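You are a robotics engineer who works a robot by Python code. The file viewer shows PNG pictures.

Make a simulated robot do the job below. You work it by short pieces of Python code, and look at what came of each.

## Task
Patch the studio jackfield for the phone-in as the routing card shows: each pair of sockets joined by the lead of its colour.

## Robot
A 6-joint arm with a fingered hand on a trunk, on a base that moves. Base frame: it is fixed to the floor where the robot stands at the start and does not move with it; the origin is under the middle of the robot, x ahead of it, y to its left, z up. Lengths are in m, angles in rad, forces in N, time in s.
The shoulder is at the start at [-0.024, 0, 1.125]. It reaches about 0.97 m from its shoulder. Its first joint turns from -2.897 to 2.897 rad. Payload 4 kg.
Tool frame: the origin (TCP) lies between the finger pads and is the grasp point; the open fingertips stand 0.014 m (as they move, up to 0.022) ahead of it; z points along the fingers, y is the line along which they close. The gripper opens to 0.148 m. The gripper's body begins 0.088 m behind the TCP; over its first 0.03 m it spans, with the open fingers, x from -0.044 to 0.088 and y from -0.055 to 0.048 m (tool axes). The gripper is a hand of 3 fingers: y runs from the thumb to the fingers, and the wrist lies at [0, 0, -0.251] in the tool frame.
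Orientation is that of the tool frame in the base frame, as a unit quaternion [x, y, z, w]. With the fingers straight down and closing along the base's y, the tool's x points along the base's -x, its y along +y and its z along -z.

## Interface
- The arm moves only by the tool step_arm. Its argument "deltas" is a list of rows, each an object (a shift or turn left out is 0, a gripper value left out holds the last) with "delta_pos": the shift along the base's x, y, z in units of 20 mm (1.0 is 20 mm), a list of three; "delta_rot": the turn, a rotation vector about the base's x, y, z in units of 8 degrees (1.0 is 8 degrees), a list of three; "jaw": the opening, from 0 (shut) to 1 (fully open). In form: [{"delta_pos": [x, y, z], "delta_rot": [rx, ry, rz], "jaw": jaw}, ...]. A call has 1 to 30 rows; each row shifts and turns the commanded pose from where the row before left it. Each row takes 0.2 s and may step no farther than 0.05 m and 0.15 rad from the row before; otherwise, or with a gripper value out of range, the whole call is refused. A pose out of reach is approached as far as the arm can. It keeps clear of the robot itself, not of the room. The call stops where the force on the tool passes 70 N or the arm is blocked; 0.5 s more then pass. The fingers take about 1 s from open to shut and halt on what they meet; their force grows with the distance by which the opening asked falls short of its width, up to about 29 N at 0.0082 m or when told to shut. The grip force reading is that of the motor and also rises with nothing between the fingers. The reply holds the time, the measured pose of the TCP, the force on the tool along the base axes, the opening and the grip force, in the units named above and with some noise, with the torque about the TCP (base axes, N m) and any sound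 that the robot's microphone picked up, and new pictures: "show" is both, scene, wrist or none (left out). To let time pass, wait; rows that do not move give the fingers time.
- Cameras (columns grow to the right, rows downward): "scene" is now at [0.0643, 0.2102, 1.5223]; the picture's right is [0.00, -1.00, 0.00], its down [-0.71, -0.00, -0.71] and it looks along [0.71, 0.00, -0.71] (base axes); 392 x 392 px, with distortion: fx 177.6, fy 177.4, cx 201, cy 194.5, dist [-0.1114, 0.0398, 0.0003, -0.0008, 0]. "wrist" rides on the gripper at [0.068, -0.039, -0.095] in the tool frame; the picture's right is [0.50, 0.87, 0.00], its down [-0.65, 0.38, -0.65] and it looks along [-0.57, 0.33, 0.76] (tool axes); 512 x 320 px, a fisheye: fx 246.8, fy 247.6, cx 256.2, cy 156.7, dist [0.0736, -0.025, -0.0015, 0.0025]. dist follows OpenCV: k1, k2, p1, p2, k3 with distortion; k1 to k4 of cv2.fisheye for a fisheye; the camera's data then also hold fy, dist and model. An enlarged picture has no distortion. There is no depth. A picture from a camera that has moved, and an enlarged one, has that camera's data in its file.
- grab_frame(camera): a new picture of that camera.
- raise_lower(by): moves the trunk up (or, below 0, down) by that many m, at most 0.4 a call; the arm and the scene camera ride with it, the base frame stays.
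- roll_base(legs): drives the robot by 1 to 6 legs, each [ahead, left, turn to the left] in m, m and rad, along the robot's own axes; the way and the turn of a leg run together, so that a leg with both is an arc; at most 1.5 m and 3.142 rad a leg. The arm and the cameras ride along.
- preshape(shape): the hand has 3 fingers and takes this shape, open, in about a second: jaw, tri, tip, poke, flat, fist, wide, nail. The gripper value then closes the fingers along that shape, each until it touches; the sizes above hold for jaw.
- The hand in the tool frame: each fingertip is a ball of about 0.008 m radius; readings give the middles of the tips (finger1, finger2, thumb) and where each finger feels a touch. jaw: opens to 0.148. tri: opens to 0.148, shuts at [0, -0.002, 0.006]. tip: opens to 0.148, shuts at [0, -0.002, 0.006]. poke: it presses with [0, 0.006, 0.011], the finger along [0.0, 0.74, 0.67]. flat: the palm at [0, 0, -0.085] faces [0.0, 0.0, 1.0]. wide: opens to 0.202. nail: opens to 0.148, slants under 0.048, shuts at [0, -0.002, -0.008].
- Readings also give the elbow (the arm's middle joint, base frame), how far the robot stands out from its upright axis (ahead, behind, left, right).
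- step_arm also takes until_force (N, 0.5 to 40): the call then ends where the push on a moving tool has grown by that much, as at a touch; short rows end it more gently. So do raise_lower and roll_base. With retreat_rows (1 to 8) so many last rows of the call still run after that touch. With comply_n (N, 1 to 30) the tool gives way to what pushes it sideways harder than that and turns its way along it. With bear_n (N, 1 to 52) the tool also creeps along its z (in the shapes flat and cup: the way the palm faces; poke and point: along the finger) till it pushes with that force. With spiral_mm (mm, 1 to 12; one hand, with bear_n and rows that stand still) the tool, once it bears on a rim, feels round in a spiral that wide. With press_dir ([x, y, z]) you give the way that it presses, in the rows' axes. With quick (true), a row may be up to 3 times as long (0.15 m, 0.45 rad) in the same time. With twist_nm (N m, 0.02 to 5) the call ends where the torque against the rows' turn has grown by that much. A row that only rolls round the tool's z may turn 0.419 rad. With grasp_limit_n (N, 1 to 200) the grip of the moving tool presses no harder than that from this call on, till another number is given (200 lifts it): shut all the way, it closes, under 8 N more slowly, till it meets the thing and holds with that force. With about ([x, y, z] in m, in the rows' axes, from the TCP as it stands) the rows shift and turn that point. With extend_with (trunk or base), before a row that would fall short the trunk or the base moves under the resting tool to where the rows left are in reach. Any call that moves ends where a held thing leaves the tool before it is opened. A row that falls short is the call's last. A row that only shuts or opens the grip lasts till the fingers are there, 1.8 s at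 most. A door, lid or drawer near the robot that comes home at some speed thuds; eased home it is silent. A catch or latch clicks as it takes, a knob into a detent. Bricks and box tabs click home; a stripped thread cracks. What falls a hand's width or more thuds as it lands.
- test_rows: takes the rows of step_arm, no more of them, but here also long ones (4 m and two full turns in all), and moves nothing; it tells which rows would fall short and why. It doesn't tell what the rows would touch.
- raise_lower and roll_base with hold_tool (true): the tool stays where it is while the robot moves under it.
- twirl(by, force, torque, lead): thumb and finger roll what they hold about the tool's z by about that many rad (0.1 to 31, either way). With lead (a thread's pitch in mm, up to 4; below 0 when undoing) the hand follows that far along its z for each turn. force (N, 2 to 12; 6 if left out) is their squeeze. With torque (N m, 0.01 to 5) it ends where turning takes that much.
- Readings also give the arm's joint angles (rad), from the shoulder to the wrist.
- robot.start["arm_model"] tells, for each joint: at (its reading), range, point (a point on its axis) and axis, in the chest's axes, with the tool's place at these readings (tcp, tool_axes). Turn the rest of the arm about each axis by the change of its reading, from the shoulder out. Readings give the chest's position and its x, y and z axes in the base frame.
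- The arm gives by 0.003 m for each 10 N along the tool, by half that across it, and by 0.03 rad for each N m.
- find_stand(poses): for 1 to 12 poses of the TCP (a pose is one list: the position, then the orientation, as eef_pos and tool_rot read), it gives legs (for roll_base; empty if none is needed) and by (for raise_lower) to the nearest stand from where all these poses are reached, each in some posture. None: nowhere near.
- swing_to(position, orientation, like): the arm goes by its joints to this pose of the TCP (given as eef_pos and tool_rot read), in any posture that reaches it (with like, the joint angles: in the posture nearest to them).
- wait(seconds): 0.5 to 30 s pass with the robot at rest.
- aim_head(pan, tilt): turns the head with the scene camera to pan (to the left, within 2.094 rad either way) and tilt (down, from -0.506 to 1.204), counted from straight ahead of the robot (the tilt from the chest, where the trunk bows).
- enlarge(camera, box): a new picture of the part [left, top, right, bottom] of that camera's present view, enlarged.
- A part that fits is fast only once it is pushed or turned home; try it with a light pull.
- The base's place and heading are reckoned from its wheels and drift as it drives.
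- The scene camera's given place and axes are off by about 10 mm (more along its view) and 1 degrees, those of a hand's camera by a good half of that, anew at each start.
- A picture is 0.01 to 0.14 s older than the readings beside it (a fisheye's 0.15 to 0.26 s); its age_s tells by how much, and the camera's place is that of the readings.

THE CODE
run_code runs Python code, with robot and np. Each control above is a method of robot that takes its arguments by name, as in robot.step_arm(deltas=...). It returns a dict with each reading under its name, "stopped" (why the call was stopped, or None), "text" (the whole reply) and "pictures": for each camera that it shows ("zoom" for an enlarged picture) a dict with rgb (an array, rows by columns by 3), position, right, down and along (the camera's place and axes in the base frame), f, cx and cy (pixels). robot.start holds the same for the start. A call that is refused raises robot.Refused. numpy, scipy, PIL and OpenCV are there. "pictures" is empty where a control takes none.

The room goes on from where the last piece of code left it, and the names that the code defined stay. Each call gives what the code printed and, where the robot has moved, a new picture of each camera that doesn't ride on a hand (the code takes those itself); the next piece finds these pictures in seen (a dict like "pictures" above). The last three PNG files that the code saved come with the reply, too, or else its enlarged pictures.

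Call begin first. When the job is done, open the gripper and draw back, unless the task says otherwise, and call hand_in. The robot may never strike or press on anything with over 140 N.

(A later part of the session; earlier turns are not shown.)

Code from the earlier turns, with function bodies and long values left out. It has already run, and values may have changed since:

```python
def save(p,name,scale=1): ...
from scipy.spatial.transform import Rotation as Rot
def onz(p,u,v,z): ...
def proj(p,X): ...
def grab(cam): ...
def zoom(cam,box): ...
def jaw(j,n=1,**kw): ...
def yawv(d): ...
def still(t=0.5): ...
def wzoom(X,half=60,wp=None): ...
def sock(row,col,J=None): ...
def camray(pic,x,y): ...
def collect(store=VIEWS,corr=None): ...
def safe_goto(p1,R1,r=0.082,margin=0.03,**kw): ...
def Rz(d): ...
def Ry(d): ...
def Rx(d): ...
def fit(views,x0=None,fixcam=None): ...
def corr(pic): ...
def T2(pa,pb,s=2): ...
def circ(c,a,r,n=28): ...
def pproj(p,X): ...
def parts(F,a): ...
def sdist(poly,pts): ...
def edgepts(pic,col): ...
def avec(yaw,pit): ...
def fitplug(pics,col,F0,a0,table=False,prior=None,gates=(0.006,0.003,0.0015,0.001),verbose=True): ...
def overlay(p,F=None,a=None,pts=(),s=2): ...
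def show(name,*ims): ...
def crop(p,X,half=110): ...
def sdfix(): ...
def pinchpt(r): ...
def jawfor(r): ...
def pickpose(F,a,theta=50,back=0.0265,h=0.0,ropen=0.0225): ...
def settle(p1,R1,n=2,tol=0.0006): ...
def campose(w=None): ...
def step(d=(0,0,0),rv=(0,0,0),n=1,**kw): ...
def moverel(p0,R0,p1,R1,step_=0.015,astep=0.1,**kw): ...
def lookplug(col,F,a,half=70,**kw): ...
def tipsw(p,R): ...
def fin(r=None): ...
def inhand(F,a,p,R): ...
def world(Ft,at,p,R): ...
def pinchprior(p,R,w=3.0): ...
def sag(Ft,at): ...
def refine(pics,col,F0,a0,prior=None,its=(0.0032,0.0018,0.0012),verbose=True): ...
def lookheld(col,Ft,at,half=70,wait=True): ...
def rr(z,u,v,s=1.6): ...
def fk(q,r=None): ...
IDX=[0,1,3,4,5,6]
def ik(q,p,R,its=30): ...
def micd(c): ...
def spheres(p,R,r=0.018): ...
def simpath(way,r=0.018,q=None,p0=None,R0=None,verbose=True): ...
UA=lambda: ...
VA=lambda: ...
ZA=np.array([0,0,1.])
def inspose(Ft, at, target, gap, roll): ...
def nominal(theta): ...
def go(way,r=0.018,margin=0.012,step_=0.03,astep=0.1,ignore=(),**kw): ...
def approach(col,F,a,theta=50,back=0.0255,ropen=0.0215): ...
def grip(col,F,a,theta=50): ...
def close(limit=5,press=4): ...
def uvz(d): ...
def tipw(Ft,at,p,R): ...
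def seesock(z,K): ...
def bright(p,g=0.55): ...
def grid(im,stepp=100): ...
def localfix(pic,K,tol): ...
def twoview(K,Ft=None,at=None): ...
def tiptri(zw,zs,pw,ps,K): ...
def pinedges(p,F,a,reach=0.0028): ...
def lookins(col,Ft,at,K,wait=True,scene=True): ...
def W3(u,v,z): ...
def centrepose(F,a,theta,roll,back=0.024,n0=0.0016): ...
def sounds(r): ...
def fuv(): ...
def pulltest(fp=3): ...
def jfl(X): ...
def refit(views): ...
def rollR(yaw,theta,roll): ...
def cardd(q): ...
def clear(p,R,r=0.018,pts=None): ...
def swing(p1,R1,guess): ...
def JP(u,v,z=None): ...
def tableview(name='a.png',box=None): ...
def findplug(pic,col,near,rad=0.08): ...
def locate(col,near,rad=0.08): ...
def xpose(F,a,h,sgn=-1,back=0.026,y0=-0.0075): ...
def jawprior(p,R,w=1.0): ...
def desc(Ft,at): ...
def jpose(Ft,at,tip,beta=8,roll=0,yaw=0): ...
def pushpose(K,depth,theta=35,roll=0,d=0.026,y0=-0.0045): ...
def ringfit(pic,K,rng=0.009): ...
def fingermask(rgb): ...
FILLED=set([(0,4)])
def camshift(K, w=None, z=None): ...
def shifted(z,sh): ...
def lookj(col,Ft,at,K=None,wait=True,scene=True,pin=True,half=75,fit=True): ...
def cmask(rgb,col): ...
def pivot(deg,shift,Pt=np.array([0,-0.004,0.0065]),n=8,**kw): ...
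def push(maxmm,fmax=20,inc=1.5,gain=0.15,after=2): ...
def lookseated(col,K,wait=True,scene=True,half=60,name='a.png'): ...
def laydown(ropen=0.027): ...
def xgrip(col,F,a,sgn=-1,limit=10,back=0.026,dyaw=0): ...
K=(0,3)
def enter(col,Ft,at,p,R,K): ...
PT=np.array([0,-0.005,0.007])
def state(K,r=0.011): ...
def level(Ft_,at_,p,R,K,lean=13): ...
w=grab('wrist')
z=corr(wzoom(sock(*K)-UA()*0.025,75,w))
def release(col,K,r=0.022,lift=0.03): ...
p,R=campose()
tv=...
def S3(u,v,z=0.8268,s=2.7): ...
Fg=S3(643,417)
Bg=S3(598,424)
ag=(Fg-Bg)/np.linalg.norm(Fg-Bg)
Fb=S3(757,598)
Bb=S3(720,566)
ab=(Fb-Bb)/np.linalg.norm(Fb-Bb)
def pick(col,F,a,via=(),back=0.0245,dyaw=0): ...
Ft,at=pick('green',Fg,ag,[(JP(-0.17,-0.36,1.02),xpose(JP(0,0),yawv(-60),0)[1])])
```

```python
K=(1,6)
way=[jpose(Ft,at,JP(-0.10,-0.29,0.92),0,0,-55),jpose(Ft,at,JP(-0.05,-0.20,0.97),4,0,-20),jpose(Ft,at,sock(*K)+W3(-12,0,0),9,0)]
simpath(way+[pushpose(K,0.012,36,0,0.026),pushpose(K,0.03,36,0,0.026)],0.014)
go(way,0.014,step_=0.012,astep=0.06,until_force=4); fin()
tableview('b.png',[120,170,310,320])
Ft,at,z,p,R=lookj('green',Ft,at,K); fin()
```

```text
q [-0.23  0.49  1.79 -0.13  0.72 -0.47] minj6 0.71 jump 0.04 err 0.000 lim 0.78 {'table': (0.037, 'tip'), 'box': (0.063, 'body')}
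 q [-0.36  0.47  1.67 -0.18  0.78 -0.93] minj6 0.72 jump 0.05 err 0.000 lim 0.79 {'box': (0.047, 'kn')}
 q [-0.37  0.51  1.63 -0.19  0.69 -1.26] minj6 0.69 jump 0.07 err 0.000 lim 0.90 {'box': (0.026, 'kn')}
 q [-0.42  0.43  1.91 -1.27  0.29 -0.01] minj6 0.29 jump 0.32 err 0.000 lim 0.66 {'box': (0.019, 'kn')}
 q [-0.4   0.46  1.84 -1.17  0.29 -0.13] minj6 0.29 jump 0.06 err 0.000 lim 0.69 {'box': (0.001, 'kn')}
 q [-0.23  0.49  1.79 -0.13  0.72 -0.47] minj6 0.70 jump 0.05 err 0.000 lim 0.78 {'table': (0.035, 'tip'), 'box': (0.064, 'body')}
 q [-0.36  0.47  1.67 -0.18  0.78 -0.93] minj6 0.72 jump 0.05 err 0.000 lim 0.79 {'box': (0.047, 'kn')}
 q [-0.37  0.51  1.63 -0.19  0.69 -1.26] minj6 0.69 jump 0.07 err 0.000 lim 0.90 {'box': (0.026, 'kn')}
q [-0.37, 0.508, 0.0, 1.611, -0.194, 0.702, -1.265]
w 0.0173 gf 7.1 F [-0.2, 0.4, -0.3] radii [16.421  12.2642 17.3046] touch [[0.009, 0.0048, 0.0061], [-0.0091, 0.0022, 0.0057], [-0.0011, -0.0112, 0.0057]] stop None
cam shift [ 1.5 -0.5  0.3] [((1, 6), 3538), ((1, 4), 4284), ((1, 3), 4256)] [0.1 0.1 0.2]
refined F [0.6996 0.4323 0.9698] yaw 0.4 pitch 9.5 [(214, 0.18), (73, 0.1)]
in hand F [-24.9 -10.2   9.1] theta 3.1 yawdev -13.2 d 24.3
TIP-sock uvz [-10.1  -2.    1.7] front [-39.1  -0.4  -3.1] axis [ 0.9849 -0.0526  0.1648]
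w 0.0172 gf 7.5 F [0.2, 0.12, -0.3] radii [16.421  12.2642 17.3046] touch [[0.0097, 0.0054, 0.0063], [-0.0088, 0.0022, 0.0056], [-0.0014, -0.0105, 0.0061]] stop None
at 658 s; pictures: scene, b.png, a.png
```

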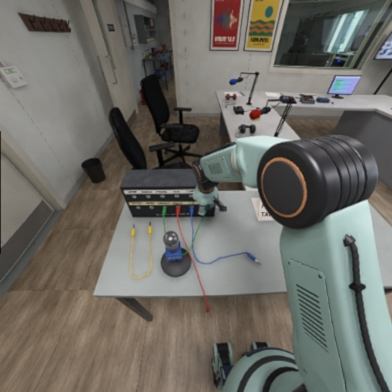

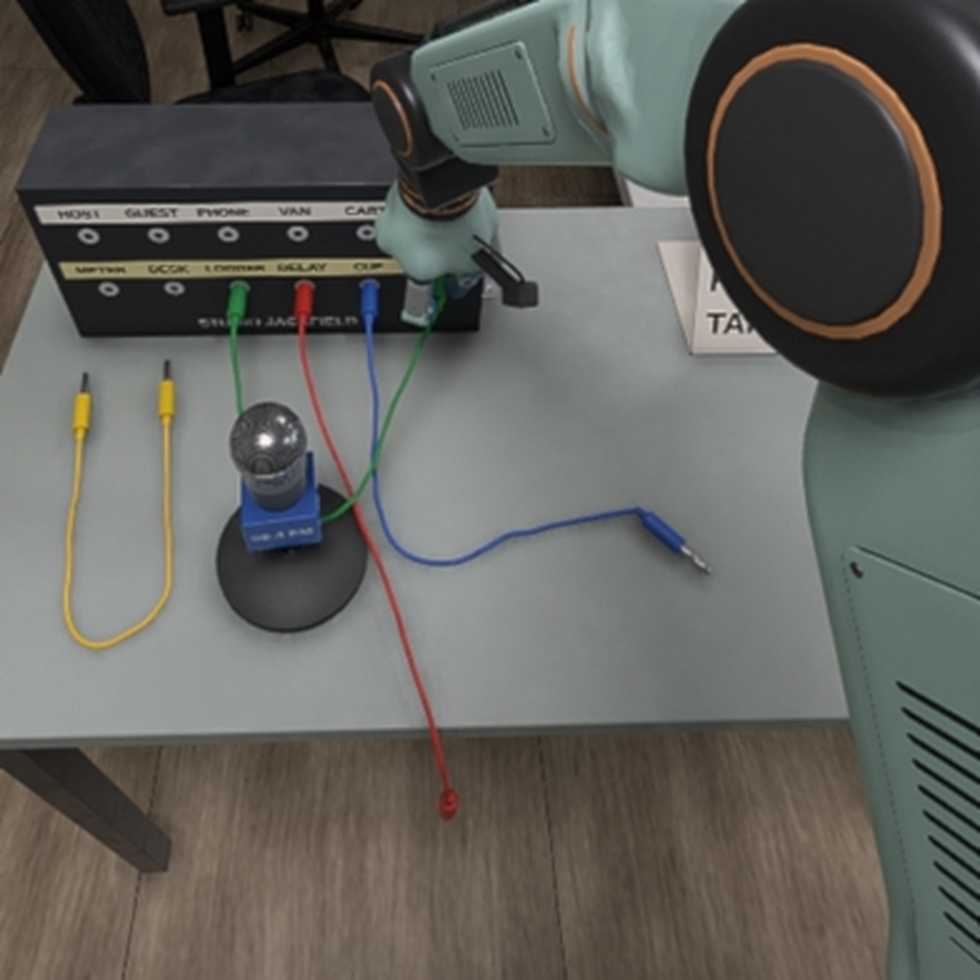

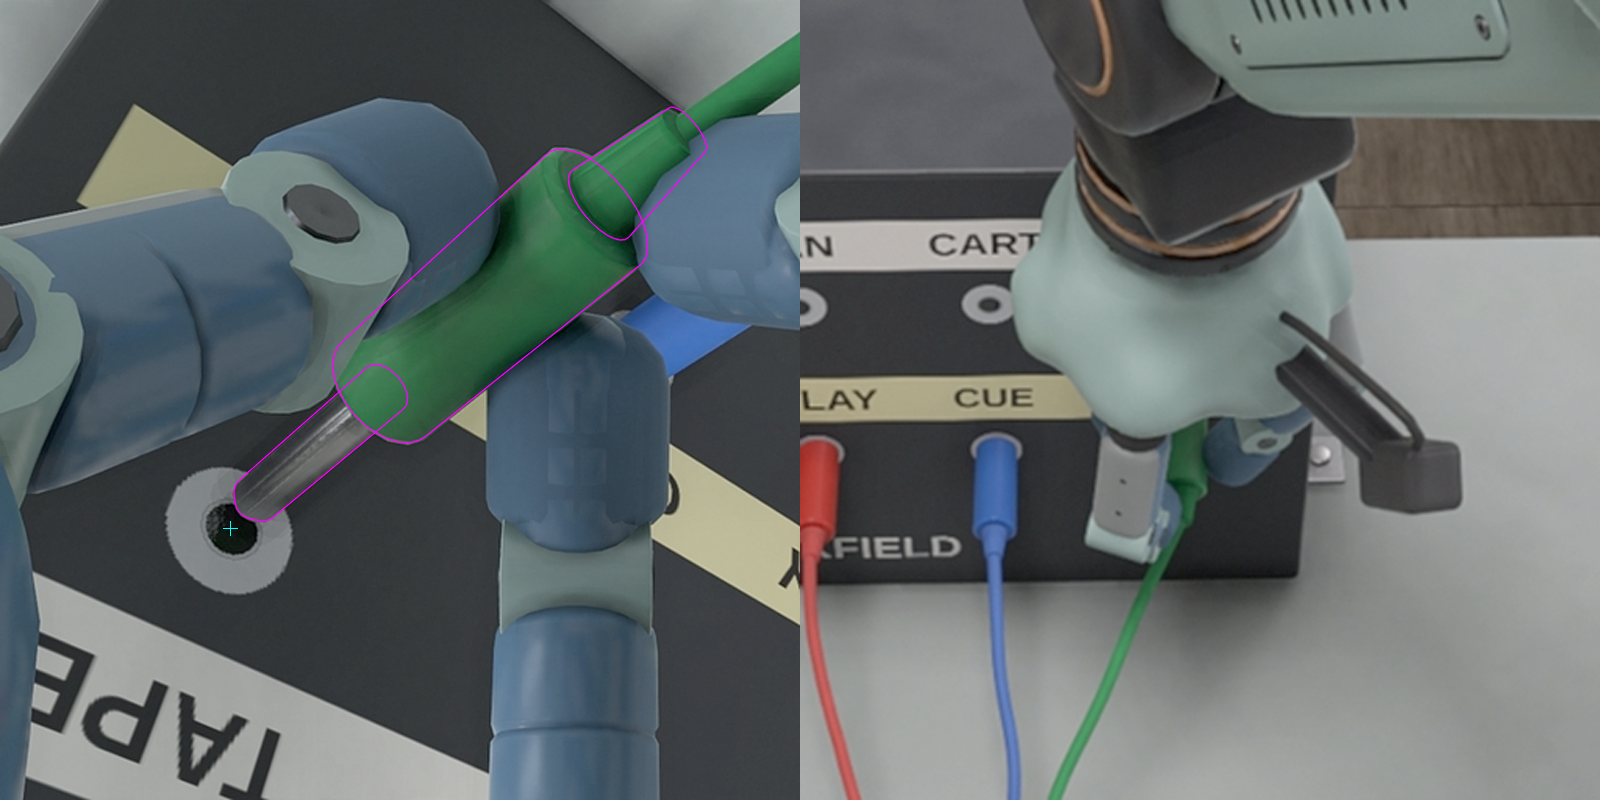

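```python
Ft_,at_,p,R=enter('green',Ft,at,p,R,K)
state(K)
```

```text
cam shift [ 0.1  0.  -0.2] [((1, 6), 3455), ((1, 4), 4242), ((1, 3), 3039)] [0.1 0.4 0.1]
in hand F [-24.9 -10.2   9.1] theta 3.1 yawdev -13.2 d 24.3
TIP-sock uvz [-4.6 -0.3 -0.3] front [-33.6   1.3  -5.1] axis [ 0.9851 -0.0531  0.1634]
w 0.0159 gf 8.5 F [-0.8, 0.4, -0.6] radii [15.5708 12.2642 17.3046] touch [[0.0087, 0.0058, 0.0062], [-0.0082, 0.002, 0.0059], [-0.0013, -0.0113, 0.0066]] stop stopped in row 10: the force on the tool changed by as much as was asked; the commanded pose now lies on the row's line, as far along as the tool got
cam shift [ 0.3 -0.6 -0.2] [((1, 6), 3299), ((1, 4), 4245)] [0.1 0.2]
in hand F [-24.9 -10.1   9.5] theta 4.9 yawdev -12.9 d 24.4
TIP-sock uvz [ 5.   0.2 -0.2] front [-24.2   1.6  -4.2] axis [ 0.9897 -0.0489  0.1343]
[-1.4 -0.3 -0.2]
pinch [-49.8   2.9  -7. ] lean 12.5 {'box': (0.01, 'kn'), 'mic': (0.127, 'kn')} j6 0.728 F [-1.4 -0.3 -0.2]
at 663 s; pictures: scene, a.png
```

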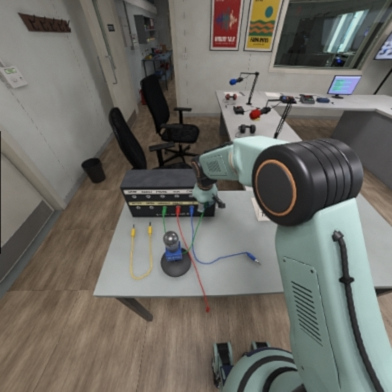

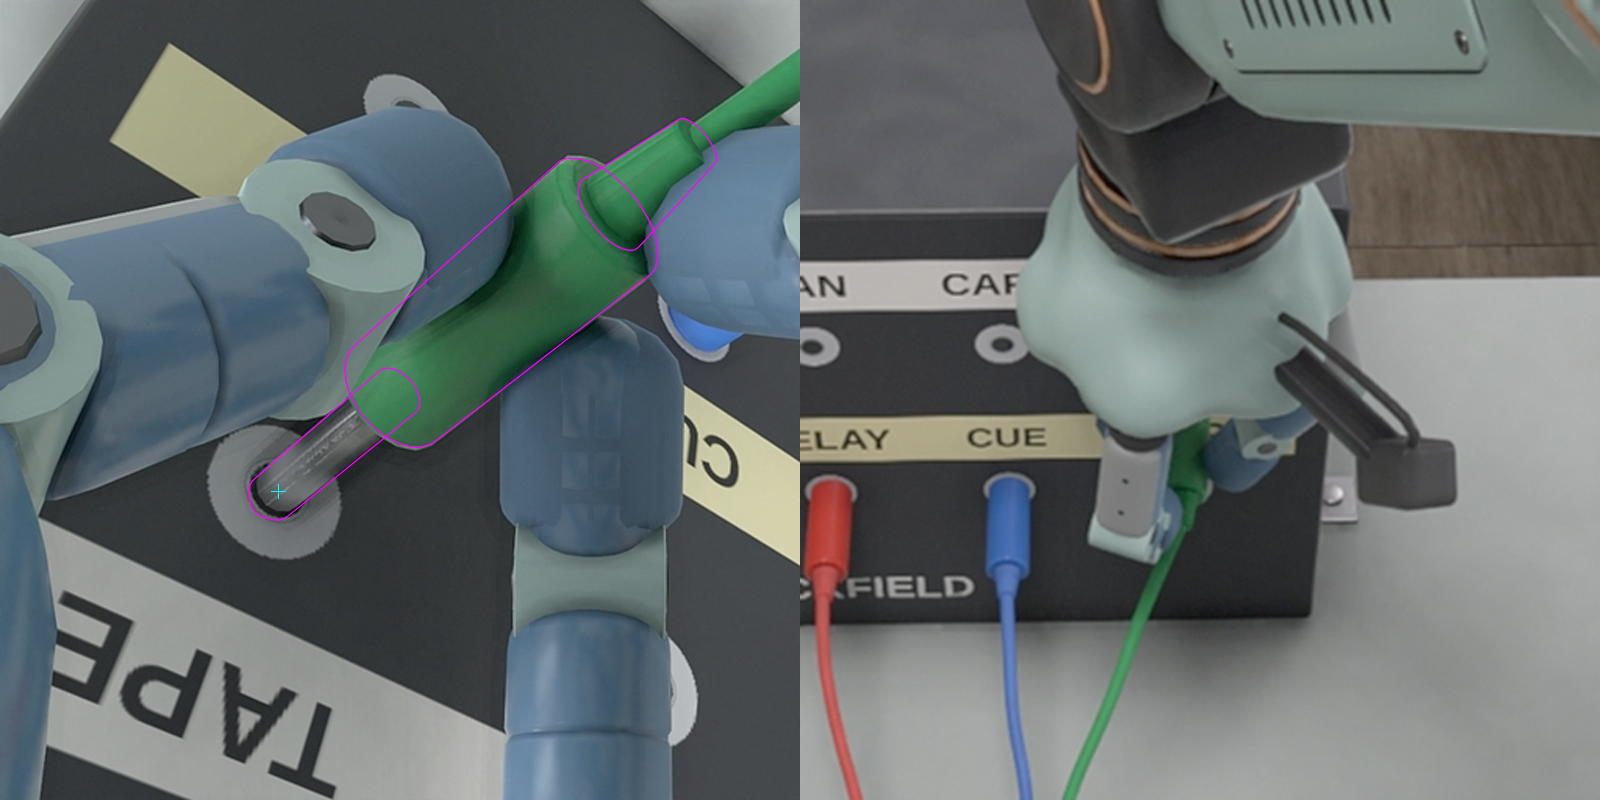

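```python
level(Ft_,at_,p,R,K)
jaw(0.0,3,grasp_limit_n=14)
push(6,fmax=13); state(K)
Ft_,at_,z,p,R=lookj('green',Ft_,at_,K,pin=False,fit=False)
```

```text
pinch off [-51.9   3.   -7.9]
w 0.0146 gf 10.0 F [-4.62, -0.78, 0.03] radii [15.0083  9.9865 16.3003] touch [[0.0081, 0.0064, 0.0058], [-0.005, 0.0022, 0.0102], [0.0004, -0.0102, 0.0084]] stop None
pinch [-49.2   1.   -1.9] lean 25.3 {'box': (0.021, 'kn'), 'mic': (0.114, 'base')} j6 0.436 F [-4.7 -0.5  0. ]
1.5 [-7.1 -0.3  0.6] gf 13.5 w 0.0137 [] 
3.0 [-8.4 -0.9 -0.1] gf 13.8 w 0.0137 [] 
4.5 [-9.6 -1.   1. ] gf 14.0 w 0.0137 [] 
6.0 [-12.1  -0.6   1. ] gf 13.9 w 0.0137 [] 
pinch [-45.9   0.3  -0.2] lean 25.1 {'box': (0.017, 'kn'), 'mic': (0.118, 'base')} j6 0.447 F [-12.1  -0.6   1. ]
cam shift [-0.5  0.3  0.1] [((0, 6), 4115), ((1, 4), 4198)] [0.1 0.1]
in hand F [-24.9 -10.1   9.5] theta 4.9 yawdev -12.9 d 24.4
TIP-sock uvz [ 5.2 -1.4 18.8] front [-22.4  -0.    8.5] axis [ 0.9365 -0.0474  0.3473]
at 673 s; pictures: scene, a.png
```

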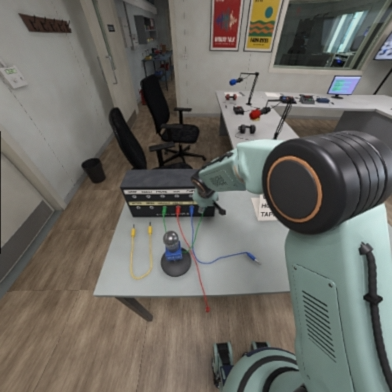

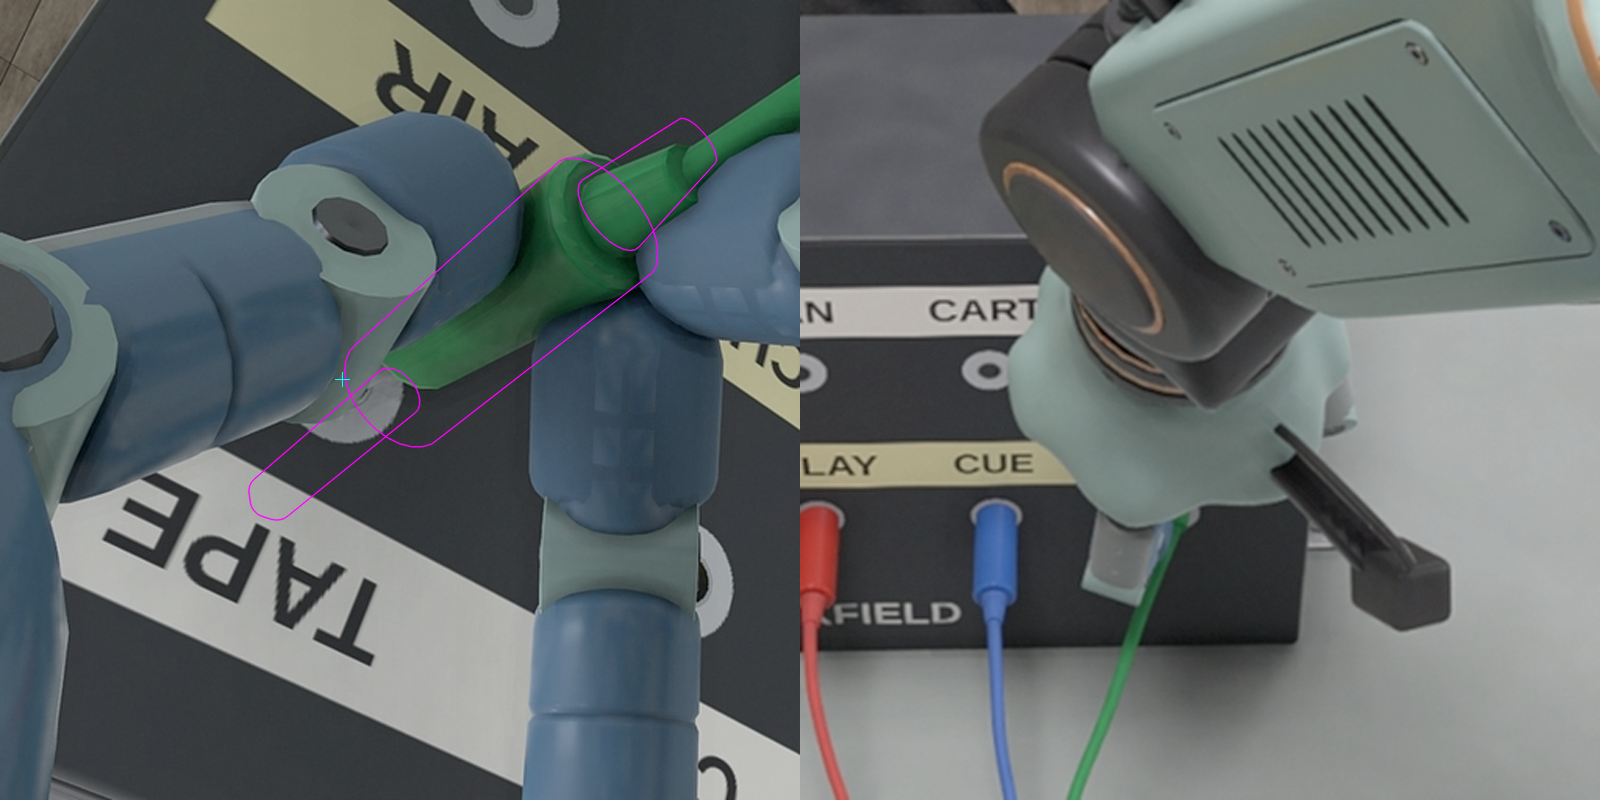

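```python
step(W3(-1,0,0)); pivot(11,W3(0,0,0),PT,until_force=6); still(); fin(); state(K)
Ft_,at_,z,p,R=lookj('green',Ft_,at_,K,pin=False,fit=False)
```

```text
w 0.0137 gf 14.5 F [-9.15, -0.96, 1.19] radii [14.3402  7.433  15.3003] touch [[0.0077, 0.0049, 0.006], [0.0003, 0.0046, 0.0068], [0.0013, -0.0109, 0.0084]] stop None
pinch [-46.6   0.6   0.1] lean 36.2 {'box': (0.028, 'kn'), 'mic': (0.102, 'base')} j6 0.297 F [-9.2 -0.4  1.2]
cam shift [-0.5 -0.2  0.4] [((0, 6), 4128), ((1, 4), 4234)] [0. 0.]
in hand F [-24.9 -10.1   9.5] theta 4.9 yawdev -12.9 d 24.4
TIP-sock uvz [ 0.  -1.6 28.8] front [-25.1  -0.3  13.4] axis [ 0.8523 -0.0474  0.5208]
at 676 s; pictures: scene, a.png
```

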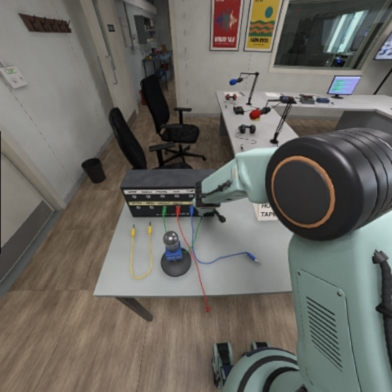

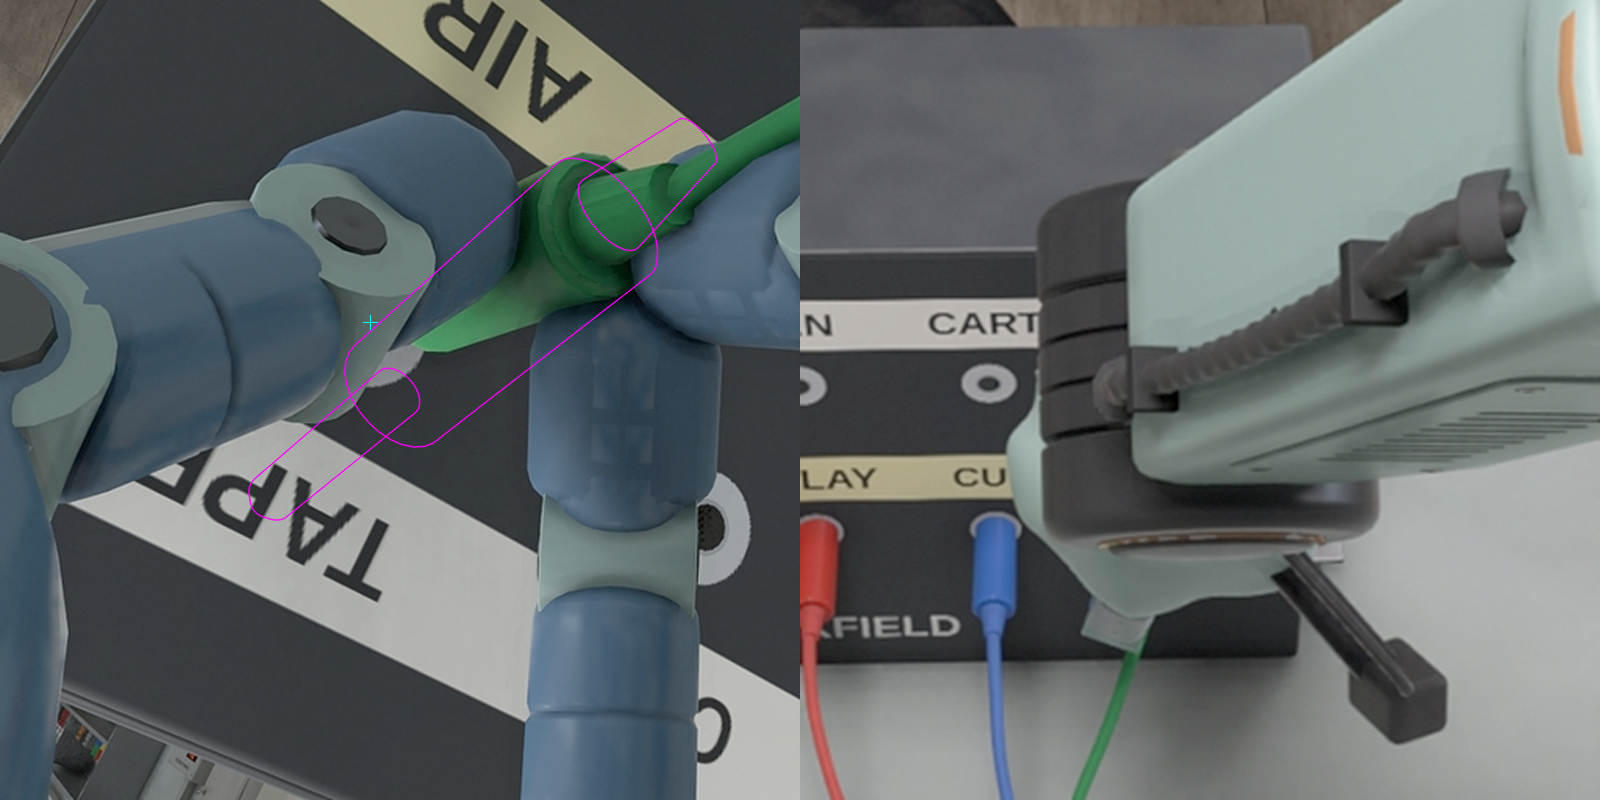

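```python
jaw(0.0,3,grasp_limit_n=18)
sn=push(25,fmax=17); state(K); fin()
Ft_,at_,z,p,R=lookj('green',Ft_,at_,K,pin=False,fit=False)
```

```text
1.5 [-13.   -0.8   1.7] gf 17.7 w 0.0136 [] 
3.0 [-14.6  -0.5   0.2] gf 18.2 w 0.0135 [] 
4.5 [-13.2  -0.9   2.4] gf 17.2 w 0.0135 [] 
6.0 [-12.5   0.2   2.2] gf 18.1 w 0.014 [] 
7.5 [-13.   -1.2   2.5] gf 18.4 w 0.0139 [] 
9.0 [-15.3  -1.1   2. ] gf 18.1 w 0.0139 [] 
10.5 [-15.9  -1.2   2.2] gf 18.2 w 0.0147 [] 
12.0 [-16.1  -0.6   2.6] gf 18.0 w 0.0148 [] 
13.5 [-12.6  -0.2   2.3] gf 18.4 w 0.0149 [] 
15.0 [-10.4  -0.2   0. ] gf 18.0 w 0.0146 [] 
16.5 [-11.2  -0.    1.2] gf 17.9 w 0.0143 [] 
18.0 [-11.1  -0.7   1.2] gf 17.9 w 0.0143 ['heard: snap'] 
19.5 [-12.6   1.6   1.4] gf 18.3 w 0.0147 [] 
21.0 [-15.3   1.5   1.7] gf 17.9 w 0.0146 [] 
pinch [-27.9   0.5   2.9] lean 36.3 {'box': (0.009, 'kn'), 'mic': (0.116, 'base')} j6 0.297 F [-15.3   1.5   1.7]
w 0.0146 gf 17.9 F [-15.39, 0.61, 1.73] radii [13.1605  7.2732 16.8074] touch [[0.009, 0.0041, 0.0063], [-0.0007, 0.0015, 0.0082], [0.0015, -0.0111, 0.008]] stop None
cam shift [ 0.4 -0.6  0.9] [((1, 5), 4271), ((0, 6), 4049)] [0.1 0.1]
in hand F [-24.9 -10.1   9.5] theta 4.9 yawdev -12.9 d 24.4
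TIP-sock uvz [19.5 -2.3 32.3] front [-5.6 -0.8 16.8] axis [ 0.8509 -0.0494  0.523 ]
at 697 s; pictures: scene, a.png
```

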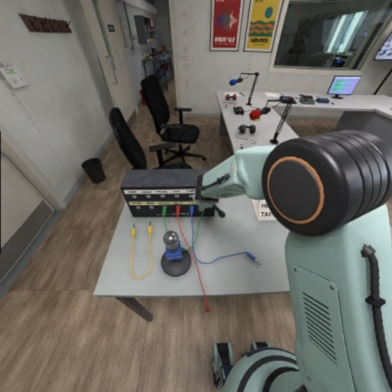

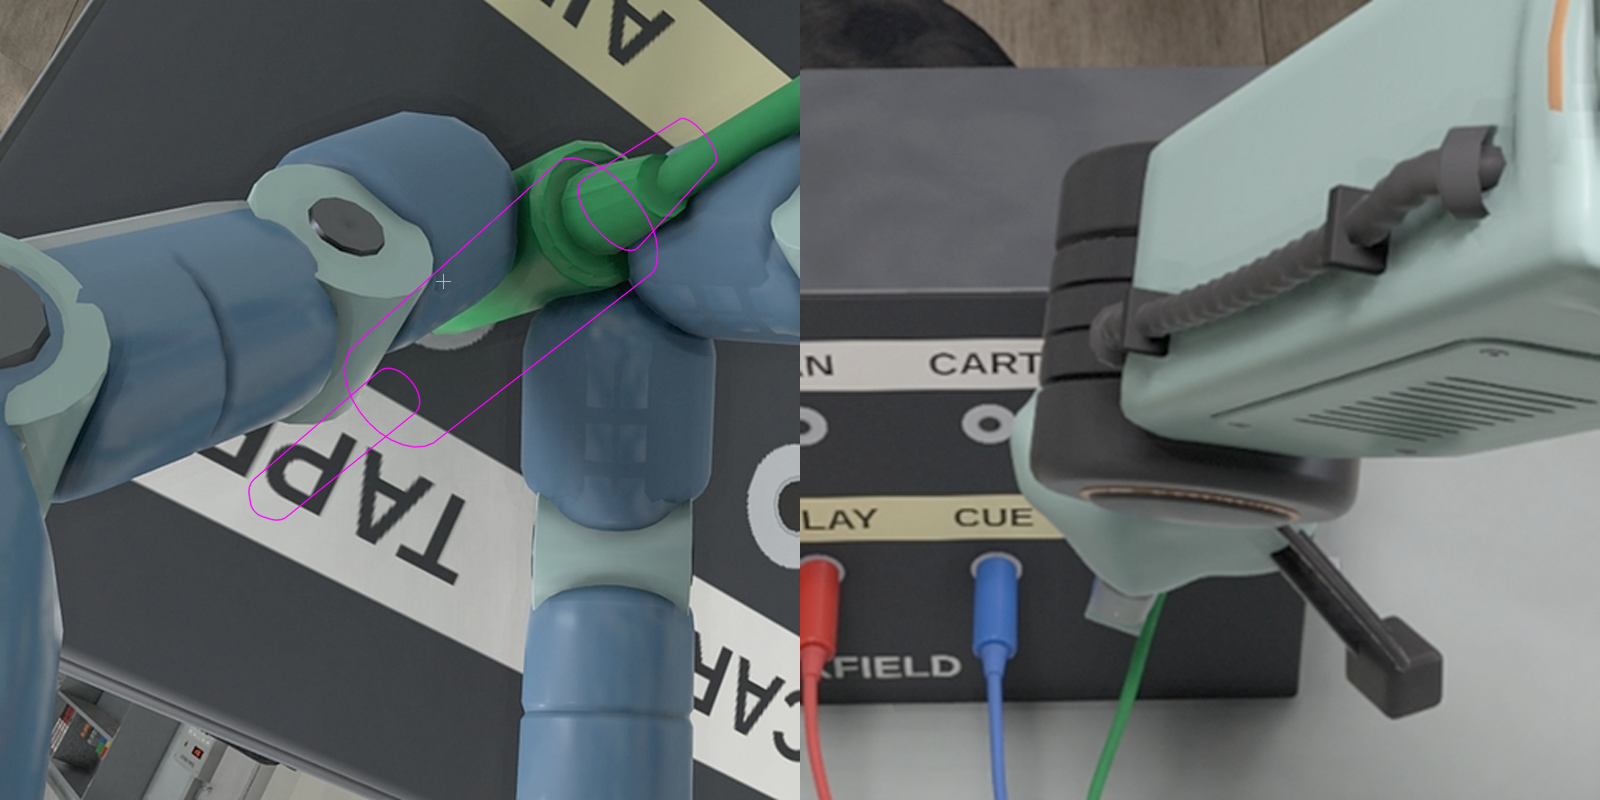

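```python
out=release('green',K); print(FILLED)
```

```text
pull [-12.7  -0.2   1.4] []
pull [-8.3 -0.3  1.3] []
pull [-5.5 -0.3 -0.3] []
pull [-0.8  1.   0.5] []
pull [-0.6  0.3  0.6] []
pull [1.8 0.  0.9] []
pull [1.4 0.  2.6] []
pull [0.7 1.1 2.9] []
pull [3.  0.5 1.8] []
w 0.0285 gf 0.1 F [1.06, 0.09, 0.8] radii [19.7585 22.3806 21.8112] touch None stop None
 q [-0.42  0.38  1.88 -1.09  0.33 -0.38] minj6 0.31 jump 0.08 err 0.000 lim 0.69 {'box': (0.014, 'mid')}
 q [-0.37  0.44  1.56 -0.21  0.78 -1.27] minj6 0.37 jump 0.28 err 0.000 lim 0.73 {'box': (0.02, 'tip')}
q [-0.375, 0.436, 0.0, 1.569, -0.201, 0.773, -1.267]
cam shift [ 0.4 -0.7  0.6] [((1, 5), 4246), ((0, 6), 4111), ((1, 4), 4203), ((1, 3), 3511)] [0.1 0.1 0.1 0.1]
front [-1.4  0.2  0.2] depth 28.1 (scan 28.7) axis [ 0.9997  0.0232 -0.0099]
{(1, 6), (0, 3), (0, 4), (0, 5)}
at 714 s; pictures: scene, a.png
```

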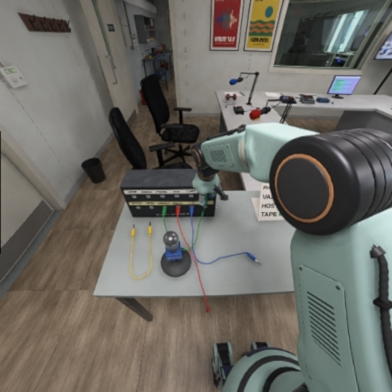

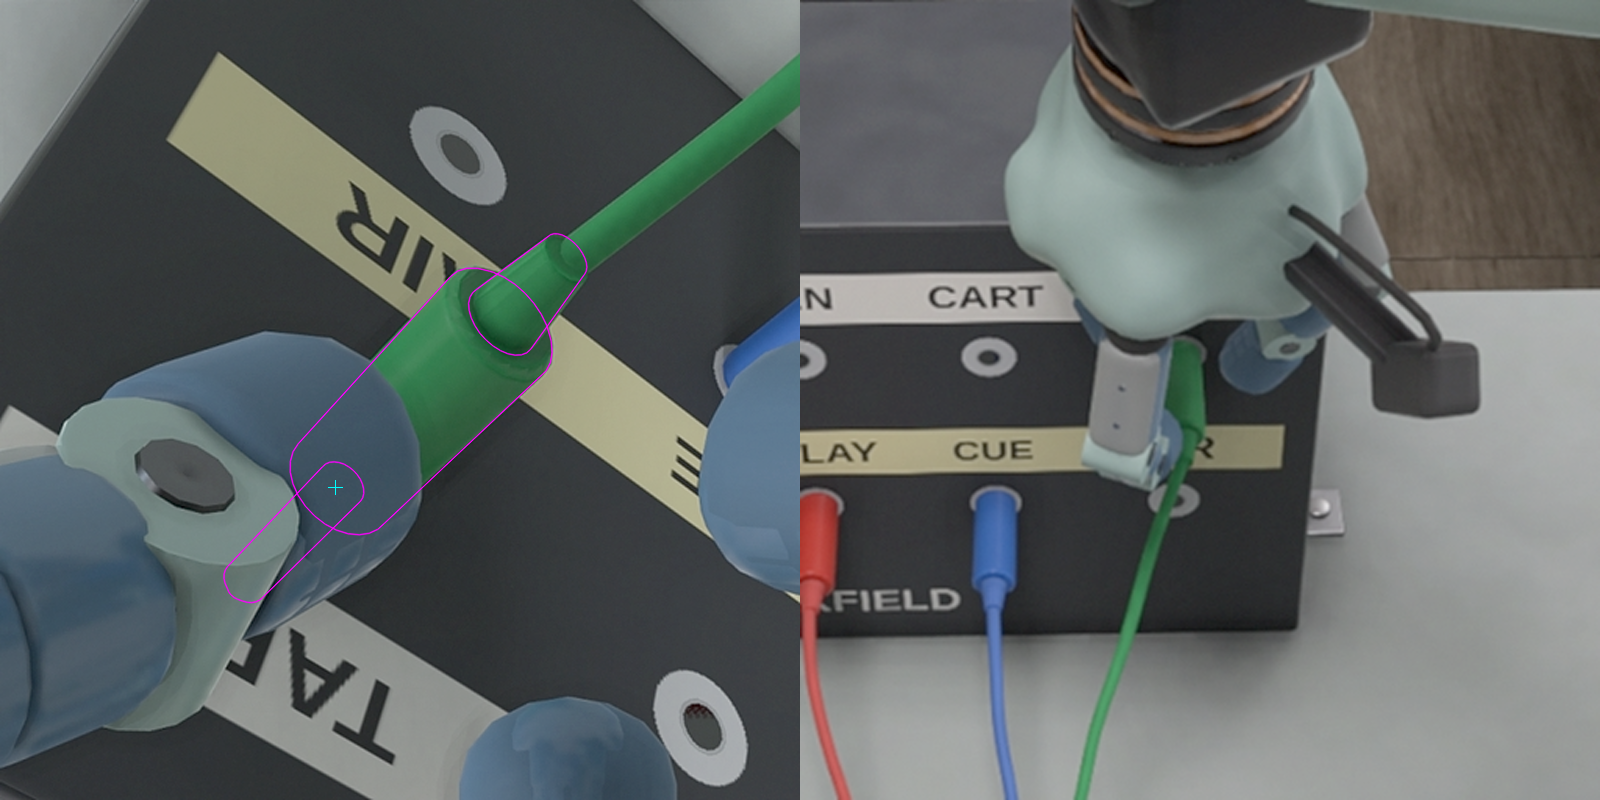

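```python
p,R=campose()
print(p, R.as_quat())
ok=go([(p+W3(-30,0,50),R),(JP(-0.09,-0.30,1.09),R)],0.022,until_force=6)
print(ok)
tableview('t.png',[100,150,300,330])
```

```text
[0.6805 0.437  1.0279] [-0.116   0.9845 -0.0083  0.131 ]
 q [-0.4   0.32  1.62 -0.2   0.85 -1.25] minj6 0.81 jump 0.06 err 0.000 lim 0.94 {'box': (0.049, 'tip')}
 q [-0.1   0.21  1.74 -0.05  0.8  -1.63] minj6 0.80 jump 0.06 err 0.000 lim 0.83 {'box': (0.075, 'tip')}
q [-0.099, 0.204, 0.0, 1.735, -0.047, 0.806, -1.634]
True
at 723 s; pictures: scene, t.png
```

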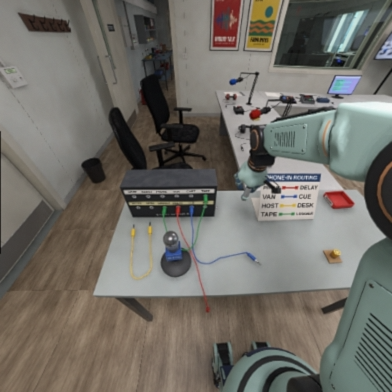

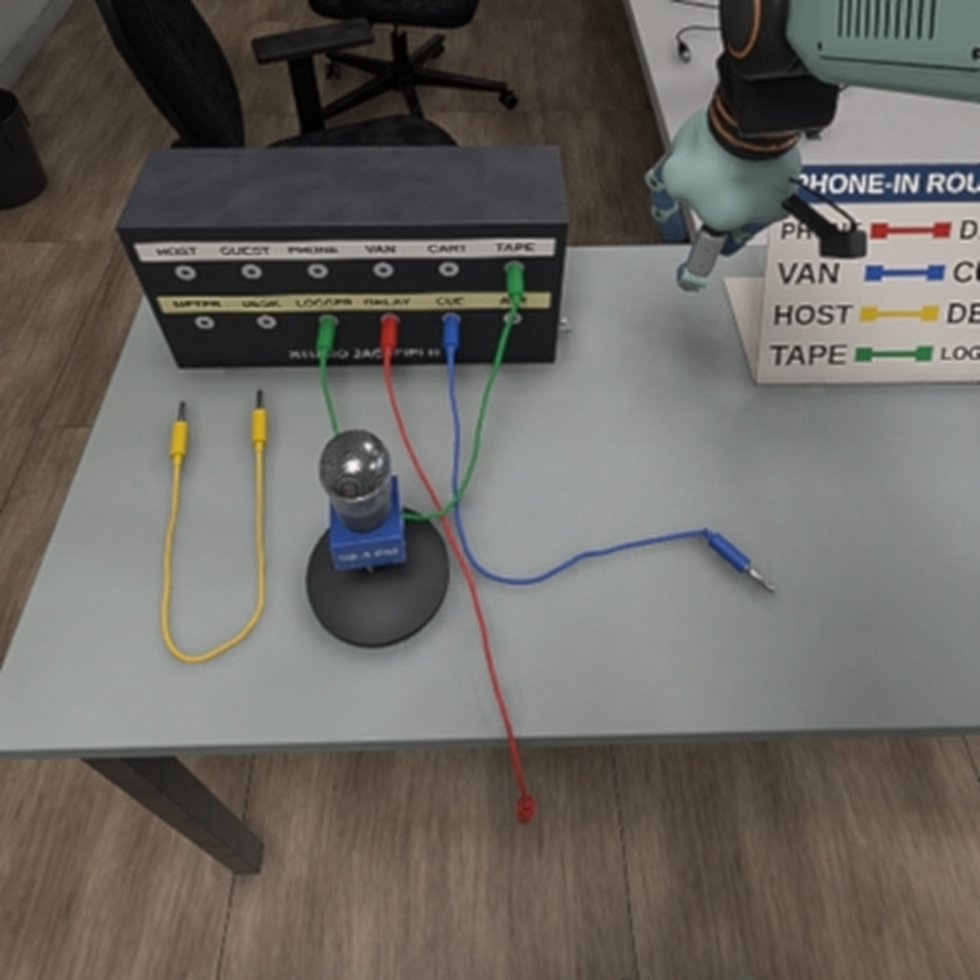

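```python
print(Fb,ab,np.rad2deg(np.arctan2(ab[1],ab[0])))
p1,R1=xpose(Fb,ab,0.075,back=0.0255)
pm,Rm=xpose(Fb,yawv(-70),0.16,back=0.0255)
pm=np.array([0.58,0.28,1.03])
res=pick('blue',Fb,ab,via=[(pm,Rm)],back=0.0255)
print(res)
```

```text
[0.5217 0.2273 0.8268] [-0.7078 -0.7064  0.    ] -135.05434426024829
 q [-0.09  0.24  1.85 -0.01  0.92 -0.2 ] minj6 0.81 jump 0.07 err 0.000 lim 0.71 {}
 q [-0.    0.38  2.08 -0.    0.55  0.84] minj6 0.55 jump 0.06 err 0.000 lim 0.49 {'table': (0.074, 'tip')}
q [-0.012, 0.377, 0.0, 2.068, -0.005, 0.564, 0.846]
[(array([0.5132, 0.2171, 0.8268]), np.float64(-133.8))]
fit F [0.5131 0.2181 0.8268] yaw -135.6 pitch 0.0 n [208] rms 0.19 mm
 q [0.02 0.47 2.11 0.01 0.43 0.82] minj6 0.43 jump 0.07 err 0.000 lim 0.46 {'table': (0.029, 'tip')}
q [0.026, 0.464, 0.0, 2.112, 0.005, 0.435, 0.813]
fit F [0.5132 0.2176 0.8268] yaw -135.4 pitch 0.0 n [204] rms 0.18 mm
move [  0.9   3.2 -10.6]
fit F [0.5145 0.219  0.8268] yaw -135.0 pitch 0.0 n [232] rms 0.28 mm
move [ -0.1  -0.8 -11.4]
w 0.0406 gf 0.1 F [-0.6, -0.1, -0.5] radii [28.1093 27.7108 27.1   ] touch [None, [-0.0234, 0.0135, 0.0155], None] stop stopped in row 9: the force on the tool changed by as much as was asked; the commanded pose now lies on the row's line, as far along as the tool got
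tip height 0.00033503537674128836
w 0.0199 gf 3.6 F [-0.04, 0.09, 1.09] radii [16.8119 15.2122 16.6012] touch [[0.0099, 0.005, 0.0053], [-0.0121, 0.0021, 0.0053], [-0.0008, -0.0124, 0.0078]] stop None
w 0.0178 gf 6.9 F [-0.08, 0.01, 1.18] radii [16.8119 13.8679 15.9003] touch [[0.0106, 0.0057, 0.006], [-0.012, 0.0027, 0.0069], [-0.0003, -0.0113, 0.0072]] stop None
w 0.017 gf 7.1 F [0.4, 0.3, -0.2] radii [15.6723 12.764  16.7027] touch [[0.0085, 0.0055, 0.0061], [-0.0086, 0.0024, 0.0067], [-0.0008, -0.0114, 0.0063]] stop None
in hand F [-25.7  -9.8  10. ] theta 5.1 yawdev -12.0 d 25.3
refined F [0.5129 0.2181 0.8538] yaw -147.0 pitch -4.3 [(184, 0.13), (70, 0.18)]
in hand F [-25.8  -9.6  10. ] theta 4.5 yawdev -12.0 d 25.4
w 0.017 gf 7.4 F [-0.38, 0.17, -0.04] radii [15.6723 12.764  16.7027] touch [[0.0086, 0.0042, 0.006], [-0.0086, 0.0012, 0.0064], [-0.0014, -0.0108, 0.0063]] stop None
(array([-0.0258, -0.0096,  0.01  ]), array([-0.9753, -0.2074,  0.0763]))
at 741 s; pictures: scene, a.png
```

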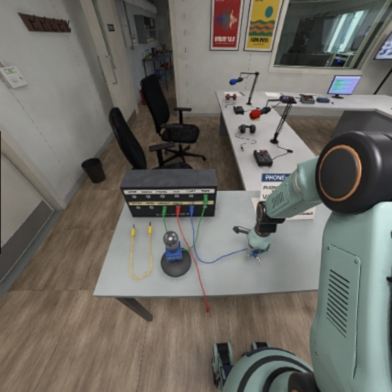

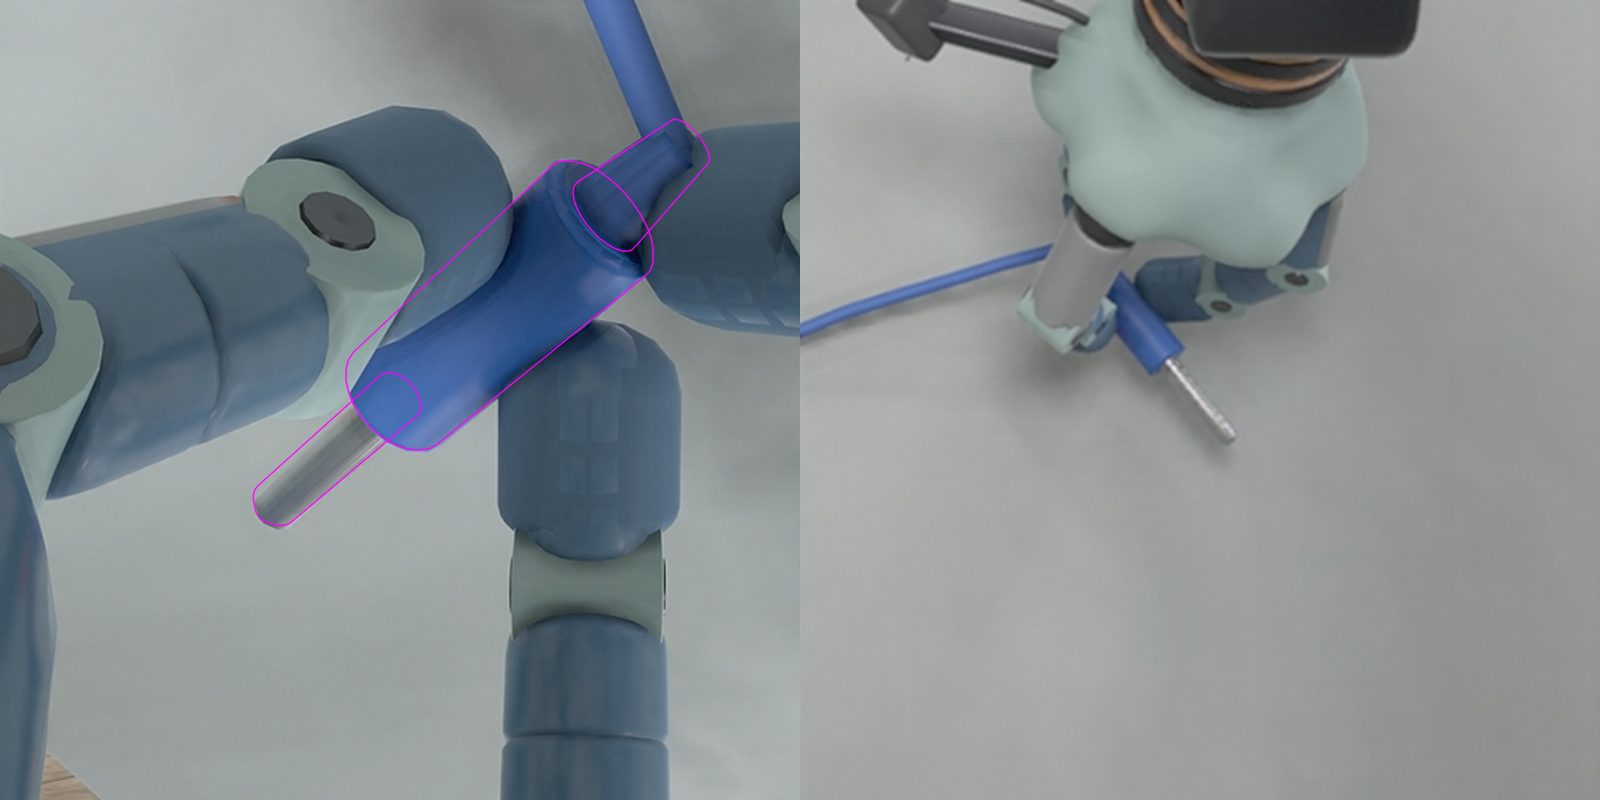

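```python
Ft,at=res; K=(1,4)
pj,Rj=jpose(Ft,at,sock(*K)+W3(-12,0,0),beta=8)
p,R=campose()
def yawpose(deg,pos):
    pp,RR=jpose(Ft,at,np.array(pos),beta=0,yaw=deg); return pp,RR
w1=yawpose(-100,(0.50,0.25,0.93)); w2=yawpose(-50,(0.56,0.33,1.01)); w3=jpose(Ft,at,sock(*K)+W3(-50,-70,55),beta=8,yaw=-10); w4=jpose(Ft,at,sock(*K)+W3(-25,0,20),beta=8)
way=[w1,w2,w3,w4,(pj,Rj)]
ok,c,q=simpath(way,0.012,p0=p,R0=R); print(ok,c)
# leaning poses
for lean in (25,31,36):
  for uu in (-48,-28):
    l0=np.rad2deg(np.arcsin(Rj.apply([0,0,1])@UA())); R1=Rot.from_rotvec(-VA()*np.deg2rad(lean-l0))*Rj; p1=sock(*K)+W3(uu,0,0)-R1.apply(PT)
    q1,e,pts=ik(q,p1,R1); print(lean,uu,q1[IDX].round(2),{k:v for k,v in clear(p1,R1,0.011,pts).items() if k in('box','mic')})
```

```text
 q [-0.22  0.29  2.13 -0.17  0.63  0.31] minj6 0.45 jump 0.04 err 0.000 lim 0.44 {'table': (0.034, 'tip')}
 q [-0.38  0.18  2.   -0.17  0.82 -0.43] minj6 0.64 jump 0.06 err 0.000 lim 0.44 {}
 q [-0.53  0.44  1.58 -0.27  0.86 -0.93] minj6 0.82 jump 0.06 err 0.000 lim 0.60 {'box': (0.068, 'kn'), 'mic': (0.053, 'kn')}
 q [-0.59  0.6   1.41 -0.25  0.85 -1.07] minj6 0.85 jump 0.06 err 0.000 lim 1.04 {'box': (0.042, 'kn'), 'mic': (0.056, 'kn')}
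 q [-0.57  0.65  1.37 -0.25  0.84 -1.08] minj6 0.84 jump 0.03 err 0.000 lim 1.16 {'box': (0.029, 'kn'), 'mic': (0.063, 'cam')}
True {'table': (0.034, 'tip'), 'box': (0.029, 'kn'), 'mic': (0.053, 'kn'), 'card': (0.16, 'kn'), 'cap': (0.292, 'kn')}
25 -48 [-0.61  0.6   1.51 -0.55  0.61 -0.8 ] {'box': (0.02, 'kn'), 'mic': (0.057, 'cam')}
25 -28 [-0.59  0.64  1.44 -0.51  0.64 -0.86] {'box': (0.0, 'kn'), 'mic': (0.074, 'cam')}
31 -48 [-0.63  0.57  1.61 -0.81  0.52 -0.54] {'box': (0.026, 'kn'), 'mic': (0.048, 'cam')}
31 -28 [-0.61  0.61  1.54 -0.75  0.54 -0.62] {'box': (0.006, 'kn'), 'mic': (0.064, 'cam')}
36 -48 [-0.65  0.56  1.68 -1.07  0.48 -0.27] {'box': (0.03, 'kn'), 'mic': (0.042, 'cam')}
36 -28 [-0.62  0.6   1.61 -1.01  0.49 -0.36] {'box': (0.01, 'kn'), 'mic': (0.058, 'cam')}
at 741 s; pictures: none, as the robot has not moved
```

```python
ok=go(way[:3],0.012,step_=0.02,astep=0.08,until_force=4); print(ok); fin()
tableview('t.png',[100,150,300,330])
```

```text
q [-0.22  0.29  2.13 -0.17  0.63  0.31] minj6 0.45 jump 0.04 err 0.000 lim 0.44 {'table': (0.034, 'tip')}
 q [-0.38  0.18  2.   -0.17  0.82 -0.43] minj6 0.64 jump 0.06 err 0.000 lim 0.44 {}
 q [-0.53  0.44  1.58 -0.27  0.86 -0.93] minj6 0.82 jump 0.06 err 0.000 lim 0.60 {'box': (0.068, 'kn'), 'mic': (0.053, 'kn')}
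q [-0.534, 0.438, 0.0, 1.574, -0.264, 0.862, -0.939]
True
w 0.017 gf 7.2 F [-0.8, -0.1, 0.5] radii [15.3052 12.764  16.4003] touch [[0.0092, 0.0044, 0.006], [-0.008, 0.0021, 0.0059], [-0.0012, -0.0105, 0.008]] stop None
at 758 s; pictures: scene, t.png
```

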